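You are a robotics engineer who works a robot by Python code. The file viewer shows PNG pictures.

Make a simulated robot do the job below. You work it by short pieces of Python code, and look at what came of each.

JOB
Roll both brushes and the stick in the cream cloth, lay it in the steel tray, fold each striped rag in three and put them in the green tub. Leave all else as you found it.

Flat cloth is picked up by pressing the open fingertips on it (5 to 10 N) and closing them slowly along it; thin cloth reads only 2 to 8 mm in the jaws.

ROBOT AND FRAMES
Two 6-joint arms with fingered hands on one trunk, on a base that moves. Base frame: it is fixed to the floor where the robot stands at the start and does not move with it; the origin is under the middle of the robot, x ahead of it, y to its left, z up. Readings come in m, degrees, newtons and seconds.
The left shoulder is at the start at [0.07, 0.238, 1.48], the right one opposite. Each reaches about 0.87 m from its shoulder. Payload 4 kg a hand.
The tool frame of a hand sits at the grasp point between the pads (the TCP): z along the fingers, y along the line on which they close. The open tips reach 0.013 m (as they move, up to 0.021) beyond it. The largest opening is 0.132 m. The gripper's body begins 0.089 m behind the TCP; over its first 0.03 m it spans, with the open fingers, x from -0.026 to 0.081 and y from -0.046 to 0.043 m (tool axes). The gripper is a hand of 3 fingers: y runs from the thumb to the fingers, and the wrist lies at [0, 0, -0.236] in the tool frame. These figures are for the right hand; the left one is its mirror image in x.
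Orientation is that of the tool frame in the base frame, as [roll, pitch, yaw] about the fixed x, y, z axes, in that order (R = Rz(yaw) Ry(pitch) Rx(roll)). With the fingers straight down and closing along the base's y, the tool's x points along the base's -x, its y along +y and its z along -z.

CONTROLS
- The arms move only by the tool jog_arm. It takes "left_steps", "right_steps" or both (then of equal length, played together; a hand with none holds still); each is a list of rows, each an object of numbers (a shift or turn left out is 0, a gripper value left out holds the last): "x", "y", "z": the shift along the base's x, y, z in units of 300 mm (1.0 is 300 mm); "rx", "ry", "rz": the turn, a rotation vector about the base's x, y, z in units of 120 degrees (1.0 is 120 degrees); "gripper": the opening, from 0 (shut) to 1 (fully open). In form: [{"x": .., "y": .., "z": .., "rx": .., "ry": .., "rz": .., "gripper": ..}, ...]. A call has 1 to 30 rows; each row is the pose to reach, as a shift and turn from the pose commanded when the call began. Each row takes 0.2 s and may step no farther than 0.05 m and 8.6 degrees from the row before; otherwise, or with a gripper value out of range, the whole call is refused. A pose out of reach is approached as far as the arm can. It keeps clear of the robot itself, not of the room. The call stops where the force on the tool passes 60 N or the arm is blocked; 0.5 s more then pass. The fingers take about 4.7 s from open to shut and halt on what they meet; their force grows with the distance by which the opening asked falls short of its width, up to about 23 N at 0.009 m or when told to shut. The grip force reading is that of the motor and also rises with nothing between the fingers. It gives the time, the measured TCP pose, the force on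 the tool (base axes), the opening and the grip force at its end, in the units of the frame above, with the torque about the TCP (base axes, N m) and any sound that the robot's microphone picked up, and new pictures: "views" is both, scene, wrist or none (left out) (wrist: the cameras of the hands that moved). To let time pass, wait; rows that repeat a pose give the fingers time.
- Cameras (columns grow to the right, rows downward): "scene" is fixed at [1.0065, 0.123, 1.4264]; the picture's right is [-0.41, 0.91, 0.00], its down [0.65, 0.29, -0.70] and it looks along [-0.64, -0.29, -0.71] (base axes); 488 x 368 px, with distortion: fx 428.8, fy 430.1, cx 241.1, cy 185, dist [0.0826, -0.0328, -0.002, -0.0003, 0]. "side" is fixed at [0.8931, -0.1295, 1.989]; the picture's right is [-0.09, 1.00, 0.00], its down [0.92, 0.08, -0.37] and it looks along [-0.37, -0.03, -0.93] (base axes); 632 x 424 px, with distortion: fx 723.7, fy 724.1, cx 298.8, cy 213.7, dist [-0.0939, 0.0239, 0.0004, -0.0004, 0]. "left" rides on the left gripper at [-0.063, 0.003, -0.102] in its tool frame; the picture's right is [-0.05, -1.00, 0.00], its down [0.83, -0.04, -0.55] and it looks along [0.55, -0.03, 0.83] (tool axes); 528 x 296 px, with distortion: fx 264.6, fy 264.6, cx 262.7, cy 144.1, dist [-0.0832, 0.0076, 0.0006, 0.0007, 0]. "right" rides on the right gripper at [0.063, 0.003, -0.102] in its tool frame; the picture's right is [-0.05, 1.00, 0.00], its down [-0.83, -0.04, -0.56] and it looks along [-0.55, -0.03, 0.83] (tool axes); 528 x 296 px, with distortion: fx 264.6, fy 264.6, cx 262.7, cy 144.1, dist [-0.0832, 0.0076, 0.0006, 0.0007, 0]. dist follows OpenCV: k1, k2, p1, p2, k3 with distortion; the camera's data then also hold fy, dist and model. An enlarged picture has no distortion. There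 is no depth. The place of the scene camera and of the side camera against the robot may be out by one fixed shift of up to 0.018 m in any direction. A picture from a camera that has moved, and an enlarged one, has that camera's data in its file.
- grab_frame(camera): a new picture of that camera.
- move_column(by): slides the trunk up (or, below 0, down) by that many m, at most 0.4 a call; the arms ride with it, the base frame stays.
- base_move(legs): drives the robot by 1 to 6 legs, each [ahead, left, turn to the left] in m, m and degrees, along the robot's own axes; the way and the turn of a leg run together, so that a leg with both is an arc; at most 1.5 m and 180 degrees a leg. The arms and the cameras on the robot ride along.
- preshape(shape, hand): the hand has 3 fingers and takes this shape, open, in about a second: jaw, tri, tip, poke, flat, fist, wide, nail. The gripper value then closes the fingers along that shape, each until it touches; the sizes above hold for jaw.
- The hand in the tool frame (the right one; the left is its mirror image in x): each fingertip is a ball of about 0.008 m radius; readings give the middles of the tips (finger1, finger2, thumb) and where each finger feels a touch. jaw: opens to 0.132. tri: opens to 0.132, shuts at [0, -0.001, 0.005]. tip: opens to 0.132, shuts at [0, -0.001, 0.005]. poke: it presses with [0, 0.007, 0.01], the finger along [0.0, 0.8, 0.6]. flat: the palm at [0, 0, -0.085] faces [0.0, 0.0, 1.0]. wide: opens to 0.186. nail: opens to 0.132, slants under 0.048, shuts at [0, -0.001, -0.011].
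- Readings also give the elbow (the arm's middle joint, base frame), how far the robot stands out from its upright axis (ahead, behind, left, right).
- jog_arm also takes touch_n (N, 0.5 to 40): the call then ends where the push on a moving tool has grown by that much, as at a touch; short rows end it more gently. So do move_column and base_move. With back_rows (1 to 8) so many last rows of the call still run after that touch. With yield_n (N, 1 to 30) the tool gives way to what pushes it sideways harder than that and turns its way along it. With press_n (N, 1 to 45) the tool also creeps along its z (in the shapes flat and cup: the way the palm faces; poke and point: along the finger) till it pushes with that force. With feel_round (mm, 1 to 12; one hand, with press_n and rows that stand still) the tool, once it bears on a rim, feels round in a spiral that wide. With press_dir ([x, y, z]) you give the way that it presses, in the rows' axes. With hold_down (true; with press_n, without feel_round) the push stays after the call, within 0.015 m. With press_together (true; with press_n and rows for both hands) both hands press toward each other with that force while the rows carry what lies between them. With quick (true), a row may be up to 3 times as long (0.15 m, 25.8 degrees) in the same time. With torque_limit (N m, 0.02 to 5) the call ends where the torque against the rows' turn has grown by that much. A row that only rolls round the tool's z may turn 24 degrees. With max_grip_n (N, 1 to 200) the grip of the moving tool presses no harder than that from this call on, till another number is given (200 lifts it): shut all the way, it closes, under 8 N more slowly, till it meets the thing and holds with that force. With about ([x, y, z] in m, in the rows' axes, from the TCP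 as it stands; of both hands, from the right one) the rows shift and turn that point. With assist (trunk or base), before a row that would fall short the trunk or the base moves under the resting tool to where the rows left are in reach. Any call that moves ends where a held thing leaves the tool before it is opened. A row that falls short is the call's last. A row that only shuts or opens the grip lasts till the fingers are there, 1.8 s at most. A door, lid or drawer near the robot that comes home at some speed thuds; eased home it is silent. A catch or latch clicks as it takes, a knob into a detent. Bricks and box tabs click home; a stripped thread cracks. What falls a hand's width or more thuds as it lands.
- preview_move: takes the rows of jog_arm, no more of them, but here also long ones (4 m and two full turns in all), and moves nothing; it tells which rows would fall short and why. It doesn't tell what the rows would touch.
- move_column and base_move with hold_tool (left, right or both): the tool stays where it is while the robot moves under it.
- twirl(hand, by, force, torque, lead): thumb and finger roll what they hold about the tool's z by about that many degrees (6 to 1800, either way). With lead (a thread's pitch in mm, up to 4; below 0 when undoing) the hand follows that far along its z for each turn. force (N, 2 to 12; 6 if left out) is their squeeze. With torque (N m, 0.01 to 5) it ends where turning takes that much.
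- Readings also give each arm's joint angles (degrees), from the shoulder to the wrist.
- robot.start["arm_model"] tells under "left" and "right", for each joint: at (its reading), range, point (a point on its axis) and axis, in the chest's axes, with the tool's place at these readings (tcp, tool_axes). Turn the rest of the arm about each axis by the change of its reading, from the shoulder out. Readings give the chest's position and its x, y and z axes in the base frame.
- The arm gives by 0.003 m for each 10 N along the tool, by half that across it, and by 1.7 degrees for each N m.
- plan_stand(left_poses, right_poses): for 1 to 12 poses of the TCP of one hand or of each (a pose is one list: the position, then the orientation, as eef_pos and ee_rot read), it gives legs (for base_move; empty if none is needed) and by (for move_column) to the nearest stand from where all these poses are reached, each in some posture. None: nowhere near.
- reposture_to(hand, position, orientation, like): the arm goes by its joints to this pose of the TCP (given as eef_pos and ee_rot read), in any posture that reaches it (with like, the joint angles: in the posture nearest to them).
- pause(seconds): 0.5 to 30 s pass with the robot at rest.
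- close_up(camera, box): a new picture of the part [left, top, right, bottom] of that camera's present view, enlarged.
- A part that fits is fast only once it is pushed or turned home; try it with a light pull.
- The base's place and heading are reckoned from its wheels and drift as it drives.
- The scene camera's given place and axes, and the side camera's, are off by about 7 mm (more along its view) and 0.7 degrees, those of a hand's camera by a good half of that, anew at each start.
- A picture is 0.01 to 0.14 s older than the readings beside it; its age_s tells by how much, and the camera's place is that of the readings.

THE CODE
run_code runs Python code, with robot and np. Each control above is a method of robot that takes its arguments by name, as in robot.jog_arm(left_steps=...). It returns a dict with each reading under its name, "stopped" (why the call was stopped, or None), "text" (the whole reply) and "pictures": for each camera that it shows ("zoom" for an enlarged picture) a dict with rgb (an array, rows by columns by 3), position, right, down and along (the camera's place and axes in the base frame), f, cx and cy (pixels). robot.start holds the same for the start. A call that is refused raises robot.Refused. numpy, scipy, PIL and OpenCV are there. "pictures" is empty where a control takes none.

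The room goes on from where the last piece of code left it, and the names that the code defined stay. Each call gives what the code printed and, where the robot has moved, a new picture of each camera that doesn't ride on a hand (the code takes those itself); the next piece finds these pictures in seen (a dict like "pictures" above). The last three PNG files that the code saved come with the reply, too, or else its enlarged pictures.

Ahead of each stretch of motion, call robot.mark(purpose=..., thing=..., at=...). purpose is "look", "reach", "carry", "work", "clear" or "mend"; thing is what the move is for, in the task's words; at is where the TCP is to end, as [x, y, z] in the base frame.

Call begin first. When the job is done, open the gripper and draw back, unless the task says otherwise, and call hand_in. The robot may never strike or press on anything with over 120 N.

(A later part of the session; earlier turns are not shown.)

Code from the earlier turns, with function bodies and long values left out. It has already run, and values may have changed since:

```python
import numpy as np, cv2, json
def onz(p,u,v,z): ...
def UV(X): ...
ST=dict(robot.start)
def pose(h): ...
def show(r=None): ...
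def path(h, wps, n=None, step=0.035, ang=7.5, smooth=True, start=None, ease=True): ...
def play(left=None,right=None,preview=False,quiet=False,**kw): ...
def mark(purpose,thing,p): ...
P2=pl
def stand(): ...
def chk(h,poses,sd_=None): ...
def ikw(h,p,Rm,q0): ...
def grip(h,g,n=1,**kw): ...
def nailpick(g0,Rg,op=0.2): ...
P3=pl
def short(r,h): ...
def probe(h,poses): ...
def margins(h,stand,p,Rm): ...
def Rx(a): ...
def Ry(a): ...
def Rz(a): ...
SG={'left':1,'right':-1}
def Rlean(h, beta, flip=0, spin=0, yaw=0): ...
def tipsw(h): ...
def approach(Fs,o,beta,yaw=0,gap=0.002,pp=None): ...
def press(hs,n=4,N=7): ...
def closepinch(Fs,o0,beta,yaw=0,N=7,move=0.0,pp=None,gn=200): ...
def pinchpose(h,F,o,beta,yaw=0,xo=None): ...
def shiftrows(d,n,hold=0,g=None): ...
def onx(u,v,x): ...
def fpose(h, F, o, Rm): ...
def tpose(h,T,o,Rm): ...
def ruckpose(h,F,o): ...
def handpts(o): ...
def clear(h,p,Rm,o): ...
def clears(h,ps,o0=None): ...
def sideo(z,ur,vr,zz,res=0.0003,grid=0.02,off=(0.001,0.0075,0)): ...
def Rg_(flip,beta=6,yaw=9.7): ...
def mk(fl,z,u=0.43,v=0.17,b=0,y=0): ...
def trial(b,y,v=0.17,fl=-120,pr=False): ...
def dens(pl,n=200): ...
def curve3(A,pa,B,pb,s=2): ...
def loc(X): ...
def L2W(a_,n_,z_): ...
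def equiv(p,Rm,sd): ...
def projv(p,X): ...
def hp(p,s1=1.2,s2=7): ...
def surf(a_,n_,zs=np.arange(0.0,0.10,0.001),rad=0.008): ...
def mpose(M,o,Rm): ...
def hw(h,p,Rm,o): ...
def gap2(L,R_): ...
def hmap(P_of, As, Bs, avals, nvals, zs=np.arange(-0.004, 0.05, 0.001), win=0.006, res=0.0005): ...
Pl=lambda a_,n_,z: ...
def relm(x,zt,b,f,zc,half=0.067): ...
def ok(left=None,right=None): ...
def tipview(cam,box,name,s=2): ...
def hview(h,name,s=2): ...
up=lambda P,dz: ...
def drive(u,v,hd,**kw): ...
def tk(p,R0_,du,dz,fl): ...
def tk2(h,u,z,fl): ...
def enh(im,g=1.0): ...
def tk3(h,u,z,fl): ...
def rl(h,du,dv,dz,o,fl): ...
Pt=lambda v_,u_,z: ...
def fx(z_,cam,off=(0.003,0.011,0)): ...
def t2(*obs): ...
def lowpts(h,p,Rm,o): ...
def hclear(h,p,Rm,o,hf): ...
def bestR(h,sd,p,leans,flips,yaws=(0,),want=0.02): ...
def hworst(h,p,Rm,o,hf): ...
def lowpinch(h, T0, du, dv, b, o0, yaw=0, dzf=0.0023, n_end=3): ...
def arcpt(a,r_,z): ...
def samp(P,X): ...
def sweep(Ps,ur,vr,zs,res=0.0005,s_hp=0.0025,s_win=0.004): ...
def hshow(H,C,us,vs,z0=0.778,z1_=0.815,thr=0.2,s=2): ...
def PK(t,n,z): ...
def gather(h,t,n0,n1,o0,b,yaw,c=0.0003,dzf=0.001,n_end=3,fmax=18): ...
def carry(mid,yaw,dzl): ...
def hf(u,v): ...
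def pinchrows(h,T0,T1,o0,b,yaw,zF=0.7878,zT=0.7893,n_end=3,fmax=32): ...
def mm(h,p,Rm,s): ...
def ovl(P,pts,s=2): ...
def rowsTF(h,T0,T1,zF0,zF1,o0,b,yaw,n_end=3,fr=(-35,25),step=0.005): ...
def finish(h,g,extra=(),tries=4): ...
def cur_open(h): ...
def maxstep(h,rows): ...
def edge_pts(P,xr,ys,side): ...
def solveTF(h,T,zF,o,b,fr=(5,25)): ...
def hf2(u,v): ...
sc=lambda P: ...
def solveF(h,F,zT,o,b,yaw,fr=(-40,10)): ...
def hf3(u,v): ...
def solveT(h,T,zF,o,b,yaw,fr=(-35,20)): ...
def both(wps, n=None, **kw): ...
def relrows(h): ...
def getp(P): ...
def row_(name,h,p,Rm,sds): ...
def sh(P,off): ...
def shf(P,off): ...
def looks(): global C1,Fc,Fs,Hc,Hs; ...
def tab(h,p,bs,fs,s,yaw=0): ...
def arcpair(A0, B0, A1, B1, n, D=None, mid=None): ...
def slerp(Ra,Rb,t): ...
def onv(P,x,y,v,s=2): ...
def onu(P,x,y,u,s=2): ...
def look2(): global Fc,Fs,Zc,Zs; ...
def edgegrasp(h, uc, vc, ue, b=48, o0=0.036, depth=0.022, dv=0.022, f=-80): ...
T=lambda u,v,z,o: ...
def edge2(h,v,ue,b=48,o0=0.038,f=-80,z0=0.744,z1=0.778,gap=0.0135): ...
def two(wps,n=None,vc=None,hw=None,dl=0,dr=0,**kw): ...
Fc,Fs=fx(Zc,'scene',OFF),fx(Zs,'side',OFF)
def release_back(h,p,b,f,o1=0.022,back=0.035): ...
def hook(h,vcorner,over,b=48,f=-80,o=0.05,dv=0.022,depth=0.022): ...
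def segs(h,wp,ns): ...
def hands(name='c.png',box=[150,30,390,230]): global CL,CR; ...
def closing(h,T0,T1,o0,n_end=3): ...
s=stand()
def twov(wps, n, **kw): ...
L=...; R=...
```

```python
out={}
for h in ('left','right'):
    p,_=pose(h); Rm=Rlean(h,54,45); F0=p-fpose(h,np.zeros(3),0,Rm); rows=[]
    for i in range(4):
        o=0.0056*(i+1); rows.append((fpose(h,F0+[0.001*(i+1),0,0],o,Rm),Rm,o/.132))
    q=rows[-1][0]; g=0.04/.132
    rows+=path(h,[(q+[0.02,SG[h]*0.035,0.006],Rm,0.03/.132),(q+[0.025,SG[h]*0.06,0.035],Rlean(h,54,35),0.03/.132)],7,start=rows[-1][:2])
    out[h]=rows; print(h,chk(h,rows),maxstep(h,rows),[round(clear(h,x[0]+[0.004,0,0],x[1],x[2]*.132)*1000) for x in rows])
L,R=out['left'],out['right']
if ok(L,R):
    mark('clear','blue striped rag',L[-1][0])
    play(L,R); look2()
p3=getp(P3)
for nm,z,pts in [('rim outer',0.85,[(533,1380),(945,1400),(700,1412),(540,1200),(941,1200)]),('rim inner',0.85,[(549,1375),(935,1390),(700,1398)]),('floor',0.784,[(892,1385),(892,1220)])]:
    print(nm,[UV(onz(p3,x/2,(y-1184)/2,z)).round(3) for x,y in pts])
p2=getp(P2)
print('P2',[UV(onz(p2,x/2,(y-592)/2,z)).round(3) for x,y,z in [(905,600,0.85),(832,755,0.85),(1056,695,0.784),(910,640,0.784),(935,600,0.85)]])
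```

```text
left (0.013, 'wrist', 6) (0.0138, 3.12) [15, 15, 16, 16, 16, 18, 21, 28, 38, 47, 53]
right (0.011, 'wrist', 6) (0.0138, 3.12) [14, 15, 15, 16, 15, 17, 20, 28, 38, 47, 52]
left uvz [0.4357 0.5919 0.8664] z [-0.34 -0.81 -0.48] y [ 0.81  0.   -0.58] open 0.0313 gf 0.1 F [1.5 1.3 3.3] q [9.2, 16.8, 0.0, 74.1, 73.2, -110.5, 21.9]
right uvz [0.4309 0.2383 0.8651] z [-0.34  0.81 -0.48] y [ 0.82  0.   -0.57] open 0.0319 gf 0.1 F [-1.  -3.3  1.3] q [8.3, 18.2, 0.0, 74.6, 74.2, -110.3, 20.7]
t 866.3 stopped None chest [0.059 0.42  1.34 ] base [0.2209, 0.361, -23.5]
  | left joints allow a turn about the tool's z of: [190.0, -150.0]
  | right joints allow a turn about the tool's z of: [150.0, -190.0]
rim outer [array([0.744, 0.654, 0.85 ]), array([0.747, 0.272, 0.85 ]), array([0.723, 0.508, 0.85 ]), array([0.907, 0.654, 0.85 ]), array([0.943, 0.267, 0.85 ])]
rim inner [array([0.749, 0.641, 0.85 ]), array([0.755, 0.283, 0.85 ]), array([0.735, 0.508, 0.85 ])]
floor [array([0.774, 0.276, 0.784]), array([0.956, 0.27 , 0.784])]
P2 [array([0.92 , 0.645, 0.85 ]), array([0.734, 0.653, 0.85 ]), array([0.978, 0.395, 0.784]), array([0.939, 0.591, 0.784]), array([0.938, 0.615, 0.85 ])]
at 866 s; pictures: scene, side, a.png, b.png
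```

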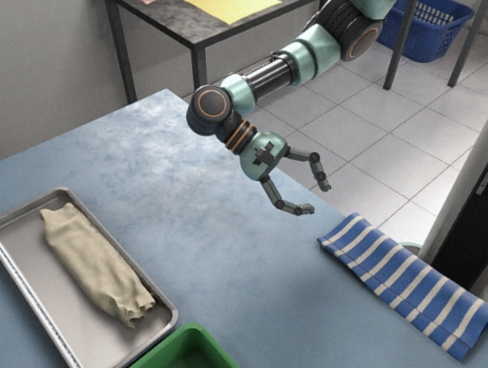

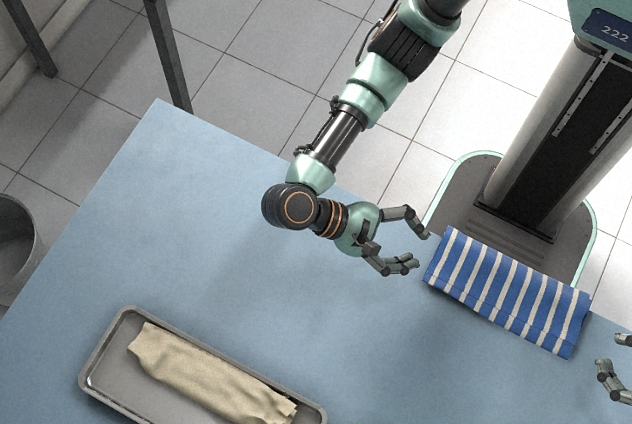

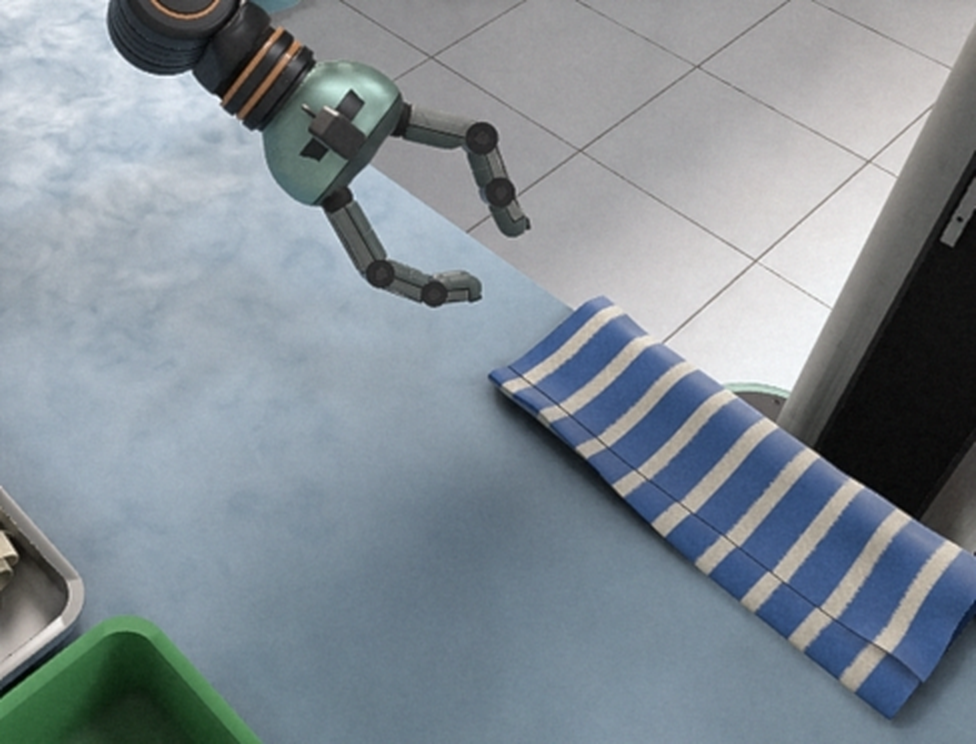

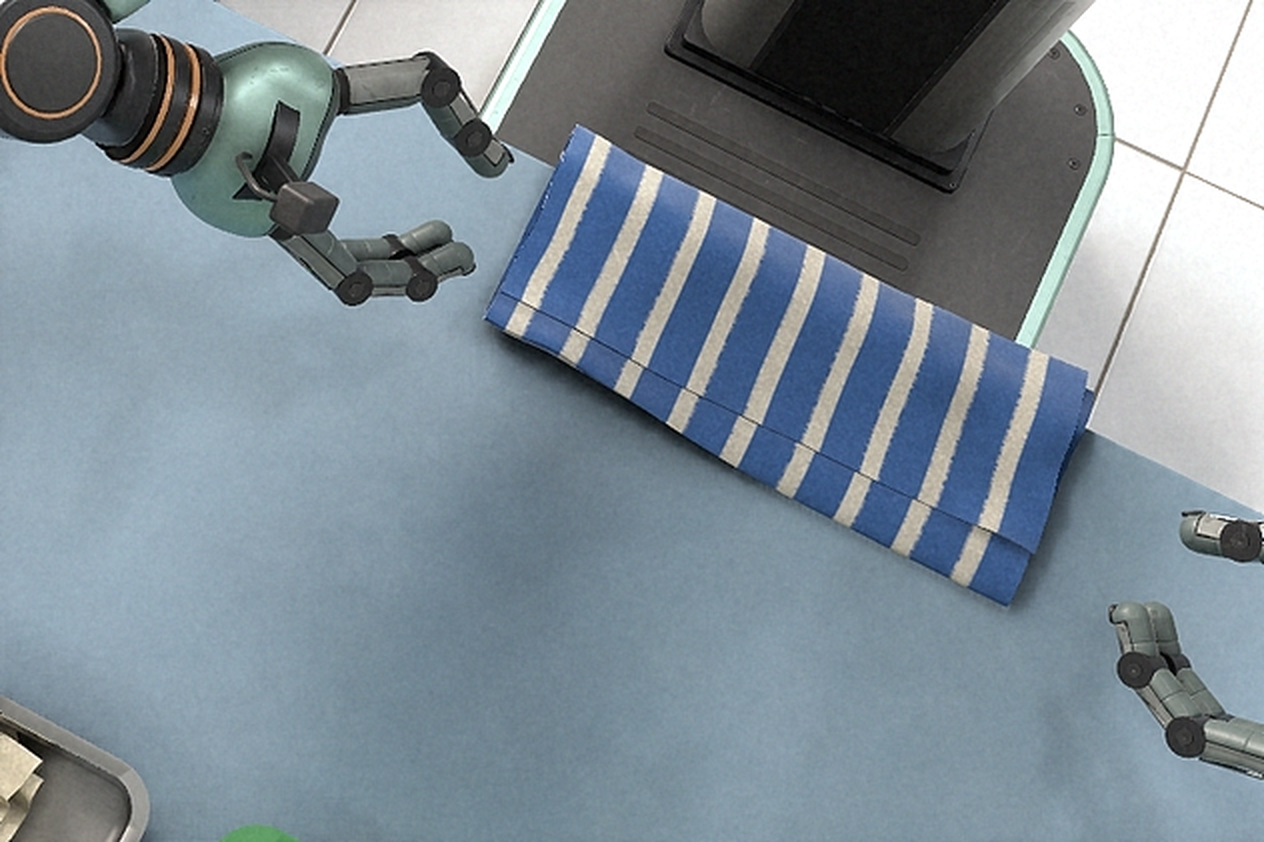

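```python
VC=0.411; HW=0.09; g=0.044/.132
def T2(h,u,v,z,o,b,f): 
    Rm=Rlean(h,b,f); return (tpose(h,[u,v,z],o,Rm),Rm,o/.132)
out={}
for h in ('left','right'):
    wp=[(np.array([0.38,VC+SG[h]*0.165,0.885]),Rlean(h,52,-5),g),(np.array([0.31,VC+SG[h]*0.14,0.86]),Rlean(h,46,-50),g),T2(h,0.295,VC+SG[h]*0.11,0.77,0.044,38,-76),T2(h,0.300,VC+SG[h]*0.10,0.738,0.044,35,-80)]
    out[h]=path(h,wp,24); rows=out[h]
    print(h,chk(h,rows),maxstep(h,rows),[round(clear(h,x[0]+[0.004,0,0],x[1],x[2]*.132)*1000) for x in rows])
L,R=out['left'],out['right']
if ok(L,R):
    mark('reach','blue striped rag, folded',[0.345,VC+HW,0.787])
    play(L,R); look2(); hands(box=[120,0,420,260])
```

```text
left (0.024, 'wrist', 0) (0.0186, 5.23) [51, 55, 60, 64, 69, 74, 79, 84, 85, 82, 78, 75, 74, 72, 72, 73, 71, 65, 59, 55, 52, 51, 40, 33]
right (0.024, 'wrist', 0) (0.0186, 5.2) [50, 55, 59, 64, 69, 74, 79, 84, 85, 81, 78, 75, 73, 72, 72, 73, 71, 65, 59, 54, 52, 50, 40, 33]
left uvz [0.3016 0.5133 0.7694] z [ 0.81 -0.57 -0.14] y [0.17 0.   0.99] open 0.045 gf 0.1 F [ 2.8 -0.2  3.2] q [-39.3, -1.1, 0.0, 75.9, 133.6, -53.6, -149.2]
right uvz [0.3014 0.3089 0.7698] z [ 0.81  0.57 -0.14] y [ 0.17 -0.01  0.99] open 0.045 gf 0.0 F [-1.9 -1.1 -0.8] q [-39.5, 1.2, 0.0, 76.2, 135.6, -53.7, -148.4]
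t 871.8 stopped None chest [0.056 0.42  1.34 ] base [0.2209, 0.361, -23.5]
  | left joints allow a turn about the tool's z of: [20.0, -320.0]
  | right joints allow a turn about the tool's z of: [320.0, -20.0]
at 872 s; pictures: scene, side, a.png, b.png, c.png
```

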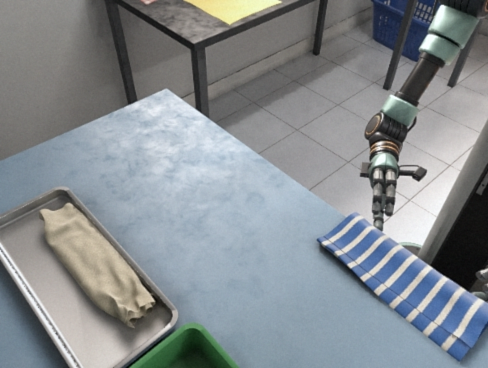

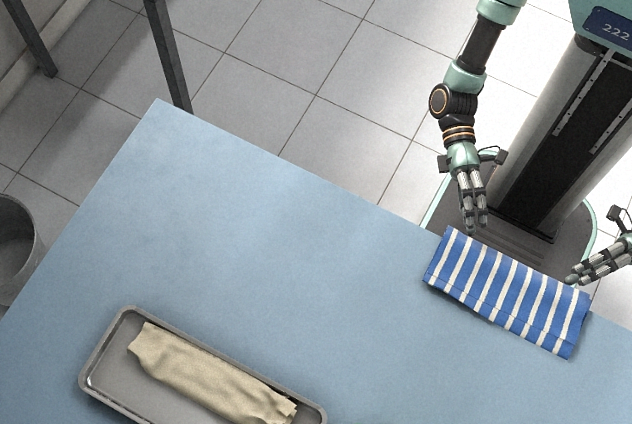

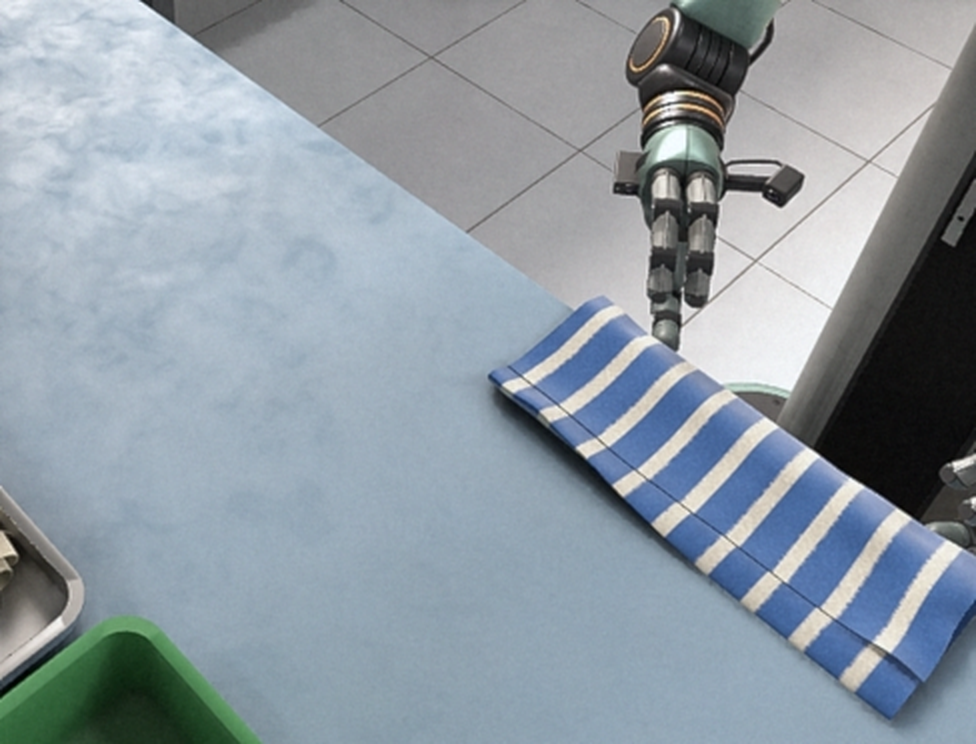

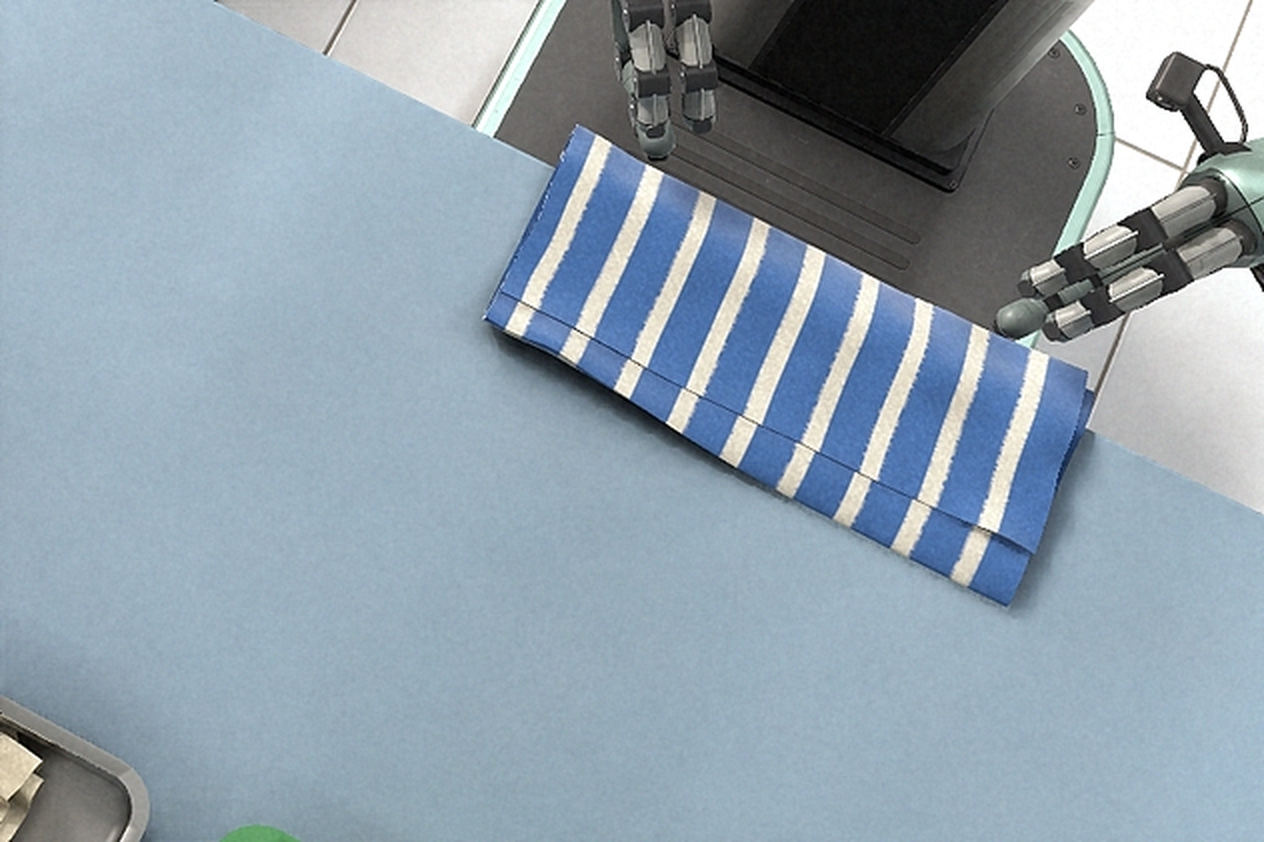

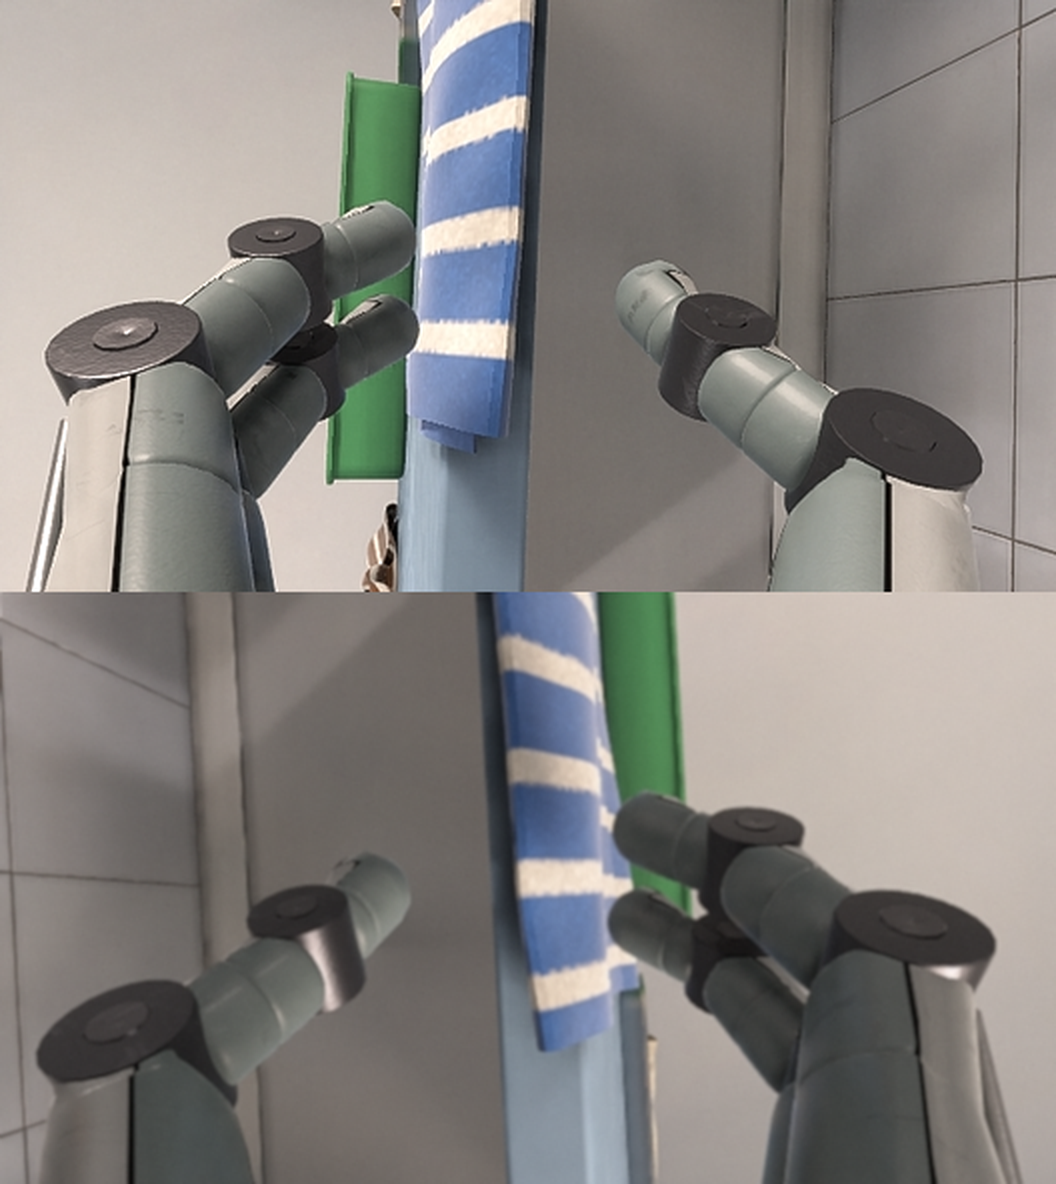

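```python
def pkgrasp(h,v,b=35,f=-80,o0=0.052,ut=0.3405):
    A=segs(h,[T2(h,0.325,v+SG[h]*0.004,0.740,o0,b,f),T2(h,ut+0.001,v,0.741,o0,b,f)],[3,3]); B=[]; N=int(np.ceil(o0/0.0056))
    for i in range(N+3):
        o=max(0,o0-0.0056*(i+1)); a=min(1,(i+1)/N); B.append(T2(h,ut,v,0.741+(0.779-0.741)*a,o,b,f))
    return A+B
L,R=pkgrasp('left',VC+HW),pkgrasp('right',VC-HW)
print(chk('left',L),chk('right',R),[round(clear('left',x[0]+[0.004,0,0],x[1],x[2]*.132)*1000) for x in L])
if ok(L,R):
    play(L,R); print(ST['left_fingertips'],ST['right_fingertips']); look2(); hands(box=[120,0,420,260])
```

```text
(0.036, 'abd', 15) (0.06, 'abd', 5) [28, 23, 20, 17, 12, 7, 6, 6, 6, 6, 6, 6, 6, 5, 4, 6, 6, 6, 6]
left uvz [0.3386 0.5034 0.788 ] z [ 0.81 -0.57 -0.15] y [ 0.17 -0.    0.98] open 0.0 gf 7.3 F [1.2 0.3 3.9] q [-38.5, -3.0, 0.0, 82.3, 127.7, -47.9, -142.6]
right uvz [0.3387 0.3183 0.7884] z [ 0.8   0.58 -0.15] y [0.18 0.   0.98] open 0.0 gf 15.9 F [-1.4 -0.7  0.1] q [-38.4, 0.1, 0.0, 82.6, 129.4, -48.4, -141.1]
t 876.8 stopped None chest [0.056 0.42  1.34 ] base [0.2209, 0.361, -23.5]
  | left_touch: [-, -, [0.0049, -0.014, 0.0158]]
  | left joints allow a turn about the tool's z of: [30.0, -310.0]
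  | right joints allow a turn about the tool's z of: [310.0, -30.0]
[[-0.0115, 0.0067, 0.007], [0.0119, 0.0053, 0.007], [0.0002, -0.0111, 0.0058]] [[0.0115, 0.0068, 0.0073], [-0.012, 0.007, 0.0067], [-0.0002, -0.009, 0.0047]]
at 877 s; pictures: scene, side, a.png, b.png, c.png
```

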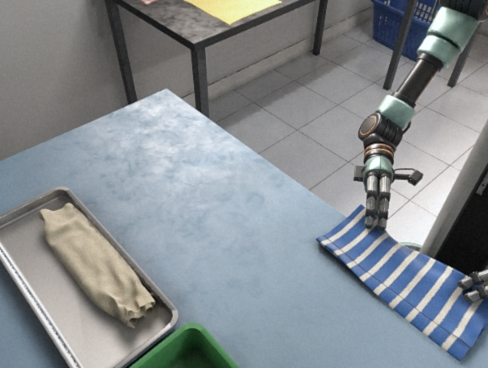

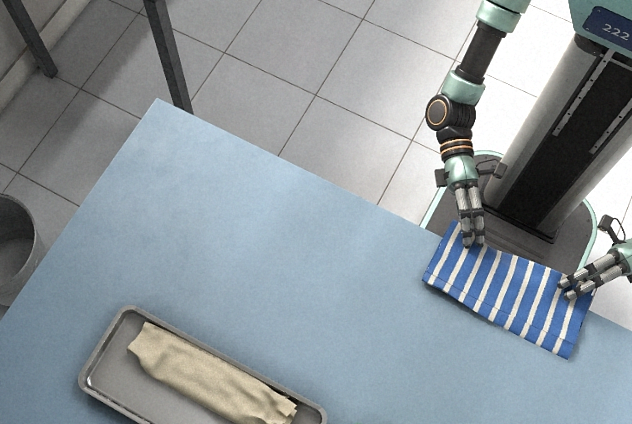

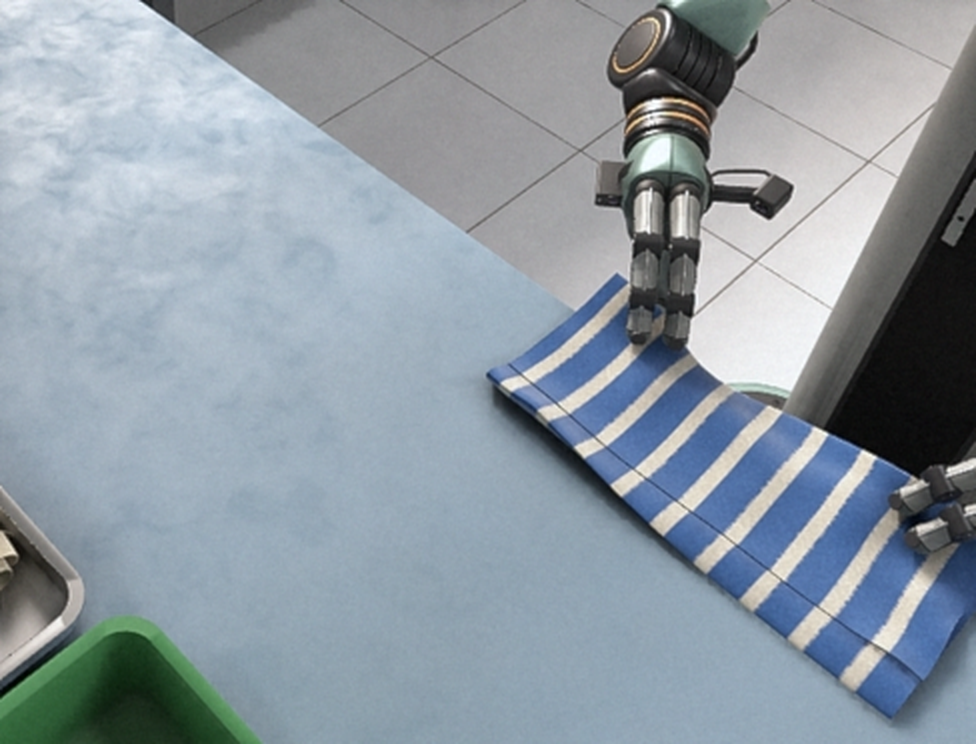

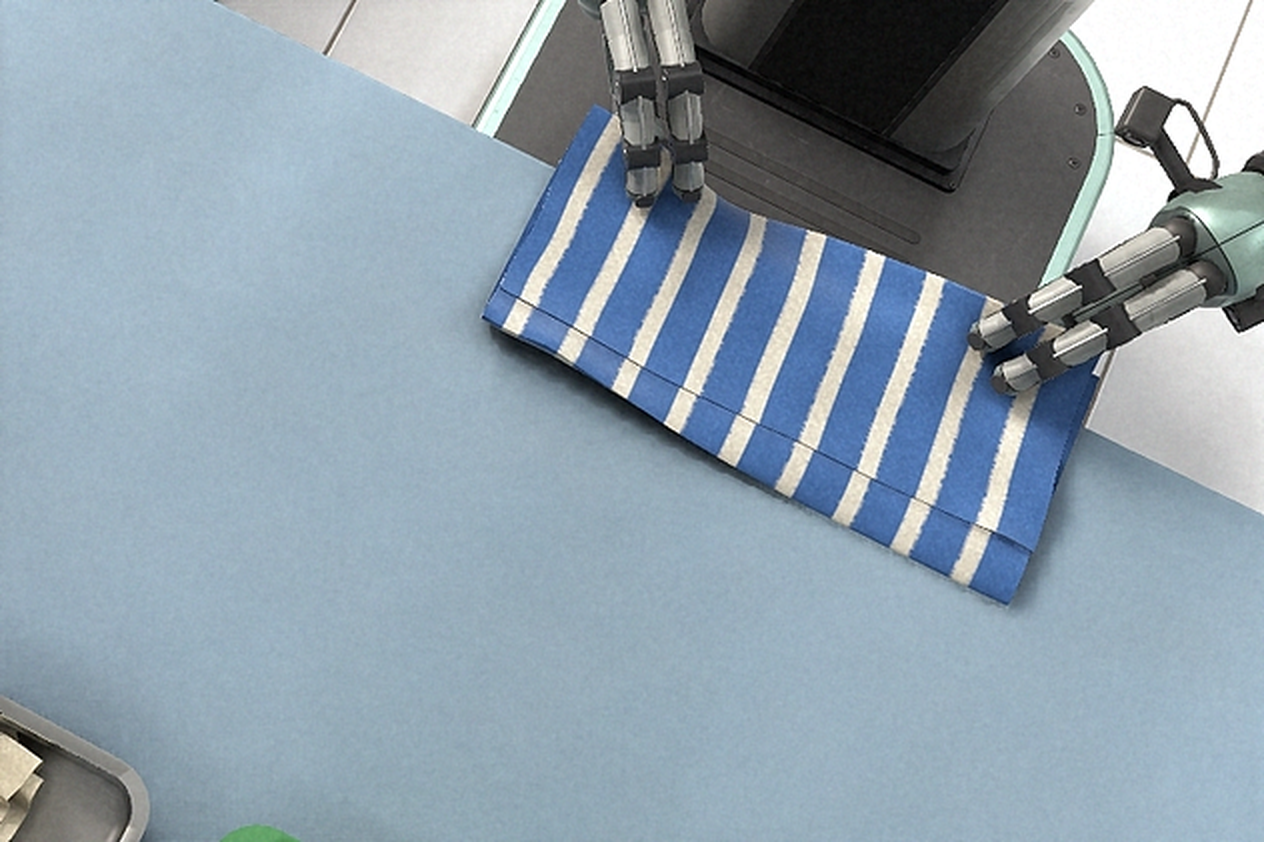

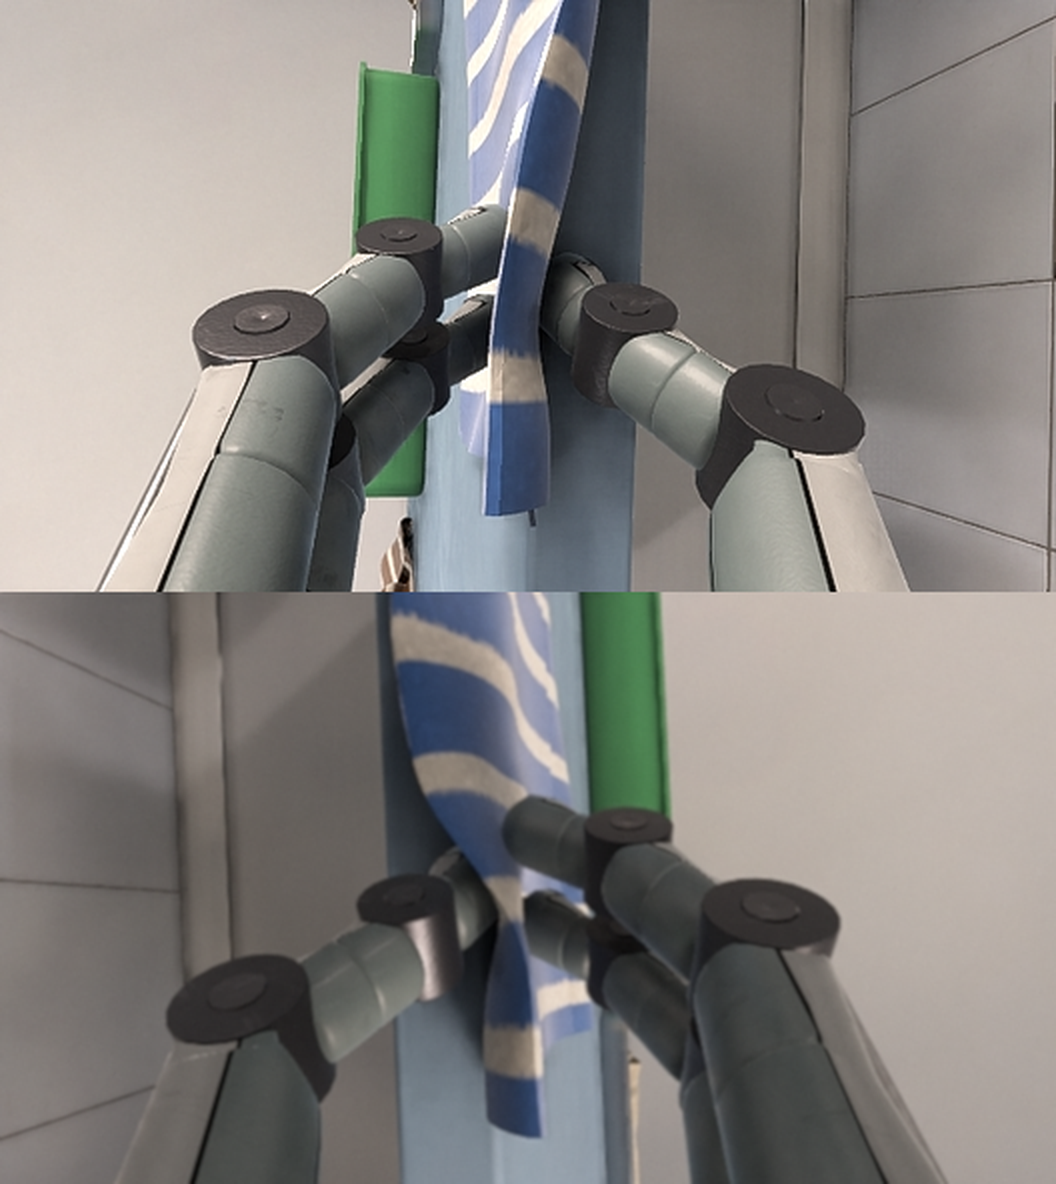

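```python
import inspect
show()
```

```text
left uvz [0.3386 0.5034 0.788 ] z [ 0.81 -0.57 -0.15] y [ 0.17 -0.    0.98] open 0.0 gf 7.3 F [1.2 0.3 3.9] q [-38.5, -3.0, 0.0, 82.3, 127.7, -47.9, -142.6]
right uvz [0.3387 0.3183 0.7884] z [ 0.8   0.58 -0.15] y [0.18 0.   0.98] open 0.0 gf 15.9 F [-1.4 -0.7  0.1] q [-38.4, 0.1, 0.0, 82.6, 129.4, -48.4, -141.1]
t 876.8 stopped None chest [0.056 0.42  1.34 ] base [0.2209, 0.361, -23.5]
at 877 s; pictures: none, as the robot has not moved
```

```python
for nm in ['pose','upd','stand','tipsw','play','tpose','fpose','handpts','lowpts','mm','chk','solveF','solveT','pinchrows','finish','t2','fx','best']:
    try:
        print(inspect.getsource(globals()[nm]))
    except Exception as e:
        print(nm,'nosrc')
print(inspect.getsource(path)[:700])
look2(); hands()
```

```text
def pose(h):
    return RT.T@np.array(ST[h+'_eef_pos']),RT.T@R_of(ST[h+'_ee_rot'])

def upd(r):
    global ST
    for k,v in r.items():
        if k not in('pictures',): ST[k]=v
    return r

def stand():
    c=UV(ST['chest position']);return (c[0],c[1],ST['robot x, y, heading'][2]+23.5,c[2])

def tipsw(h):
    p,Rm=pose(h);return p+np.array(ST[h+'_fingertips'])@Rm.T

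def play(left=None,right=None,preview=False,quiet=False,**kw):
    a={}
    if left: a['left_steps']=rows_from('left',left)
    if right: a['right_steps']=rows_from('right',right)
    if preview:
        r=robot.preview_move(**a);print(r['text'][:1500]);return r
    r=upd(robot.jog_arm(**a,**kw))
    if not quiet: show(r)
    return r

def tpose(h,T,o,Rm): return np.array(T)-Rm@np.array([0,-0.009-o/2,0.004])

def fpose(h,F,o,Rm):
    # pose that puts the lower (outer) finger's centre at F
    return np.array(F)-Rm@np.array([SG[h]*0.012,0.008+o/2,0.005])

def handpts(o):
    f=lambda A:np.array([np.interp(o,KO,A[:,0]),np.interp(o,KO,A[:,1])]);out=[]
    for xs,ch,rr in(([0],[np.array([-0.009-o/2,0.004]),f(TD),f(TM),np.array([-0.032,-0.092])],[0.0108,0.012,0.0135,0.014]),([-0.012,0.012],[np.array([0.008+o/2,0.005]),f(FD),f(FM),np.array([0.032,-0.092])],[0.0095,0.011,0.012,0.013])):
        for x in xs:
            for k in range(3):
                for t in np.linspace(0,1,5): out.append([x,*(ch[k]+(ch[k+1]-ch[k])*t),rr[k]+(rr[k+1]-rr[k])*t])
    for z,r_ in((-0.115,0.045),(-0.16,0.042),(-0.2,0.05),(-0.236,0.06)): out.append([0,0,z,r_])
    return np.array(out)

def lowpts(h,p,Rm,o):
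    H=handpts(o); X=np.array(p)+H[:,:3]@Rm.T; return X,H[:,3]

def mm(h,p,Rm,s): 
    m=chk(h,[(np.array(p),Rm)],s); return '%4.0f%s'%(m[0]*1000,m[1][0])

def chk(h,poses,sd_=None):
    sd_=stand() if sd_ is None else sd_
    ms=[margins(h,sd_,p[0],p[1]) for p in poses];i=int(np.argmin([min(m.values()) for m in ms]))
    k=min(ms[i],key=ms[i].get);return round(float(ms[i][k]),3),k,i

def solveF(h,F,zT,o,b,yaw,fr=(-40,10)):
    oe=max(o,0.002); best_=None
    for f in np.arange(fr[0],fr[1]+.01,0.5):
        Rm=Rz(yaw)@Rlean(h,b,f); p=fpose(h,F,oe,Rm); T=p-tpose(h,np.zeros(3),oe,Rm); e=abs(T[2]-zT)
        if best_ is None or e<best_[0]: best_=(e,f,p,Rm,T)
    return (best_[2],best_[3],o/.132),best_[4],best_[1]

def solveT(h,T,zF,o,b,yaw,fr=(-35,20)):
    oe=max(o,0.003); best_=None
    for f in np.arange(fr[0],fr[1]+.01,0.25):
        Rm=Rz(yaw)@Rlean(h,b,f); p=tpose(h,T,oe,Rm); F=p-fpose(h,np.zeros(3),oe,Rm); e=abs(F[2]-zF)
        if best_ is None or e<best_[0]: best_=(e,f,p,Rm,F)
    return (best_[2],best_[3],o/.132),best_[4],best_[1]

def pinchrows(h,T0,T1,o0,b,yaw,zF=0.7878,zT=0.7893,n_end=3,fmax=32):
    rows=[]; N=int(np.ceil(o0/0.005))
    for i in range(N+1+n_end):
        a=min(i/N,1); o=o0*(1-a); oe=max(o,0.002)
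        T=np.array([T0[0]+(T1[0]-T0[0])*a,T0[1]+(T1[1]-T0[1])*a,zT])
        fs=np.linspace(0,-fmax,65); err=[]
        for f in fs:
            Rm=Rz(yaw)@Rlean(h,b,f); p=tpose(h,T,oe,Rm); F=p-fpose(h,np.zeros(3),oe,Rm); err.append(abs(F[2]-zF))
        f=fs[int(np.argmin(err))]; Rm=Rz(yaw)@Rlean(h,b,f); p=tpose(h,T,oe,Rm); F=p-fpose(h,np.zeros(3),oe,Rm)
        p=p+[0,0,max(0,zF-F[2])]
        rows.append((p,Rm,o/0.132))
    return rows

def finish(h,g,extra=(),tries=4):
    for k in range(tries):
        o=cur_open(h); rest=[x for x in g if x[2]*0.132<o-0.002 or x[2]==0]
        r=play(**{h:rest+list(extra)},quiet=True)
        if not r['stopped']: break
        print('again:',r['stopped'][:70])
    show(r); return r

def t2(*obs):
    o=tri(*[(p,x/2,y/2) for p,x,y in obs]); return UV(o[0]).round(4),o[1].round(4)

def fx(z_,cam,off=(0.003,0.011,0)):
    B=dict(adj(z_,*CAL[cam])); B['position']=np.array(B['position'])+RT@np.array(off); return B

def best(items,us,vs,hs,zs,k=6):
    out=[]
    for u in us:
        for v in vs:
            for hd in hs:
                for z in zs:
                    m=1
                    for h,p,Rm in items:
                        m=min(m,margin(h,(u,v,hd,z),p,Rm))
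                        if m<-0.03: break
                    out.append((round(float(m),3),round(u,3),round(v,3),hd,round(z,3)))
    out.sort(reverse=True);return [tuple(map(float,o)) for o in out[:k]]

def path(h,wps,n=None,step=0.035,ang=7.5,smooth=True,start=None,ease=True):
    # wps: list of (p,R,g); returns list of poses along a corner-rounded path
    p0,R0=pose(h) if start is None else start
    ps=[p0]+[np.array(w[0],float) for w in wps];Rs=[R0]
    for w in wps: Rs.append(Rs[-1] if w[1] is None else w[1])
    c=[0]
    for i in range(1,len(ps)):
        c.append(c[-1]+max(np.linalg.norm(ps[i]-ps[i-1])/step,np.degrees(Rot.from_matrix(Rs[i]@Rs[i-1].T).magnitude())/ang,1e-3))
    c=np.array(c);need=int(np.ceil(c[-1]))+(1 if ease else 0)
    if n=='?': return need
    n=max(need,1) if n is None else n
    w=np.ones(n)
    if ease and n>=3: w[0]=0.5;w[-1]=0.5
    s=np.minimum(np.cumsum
at 877 s; pictures: a.png, b.png, c.png
```

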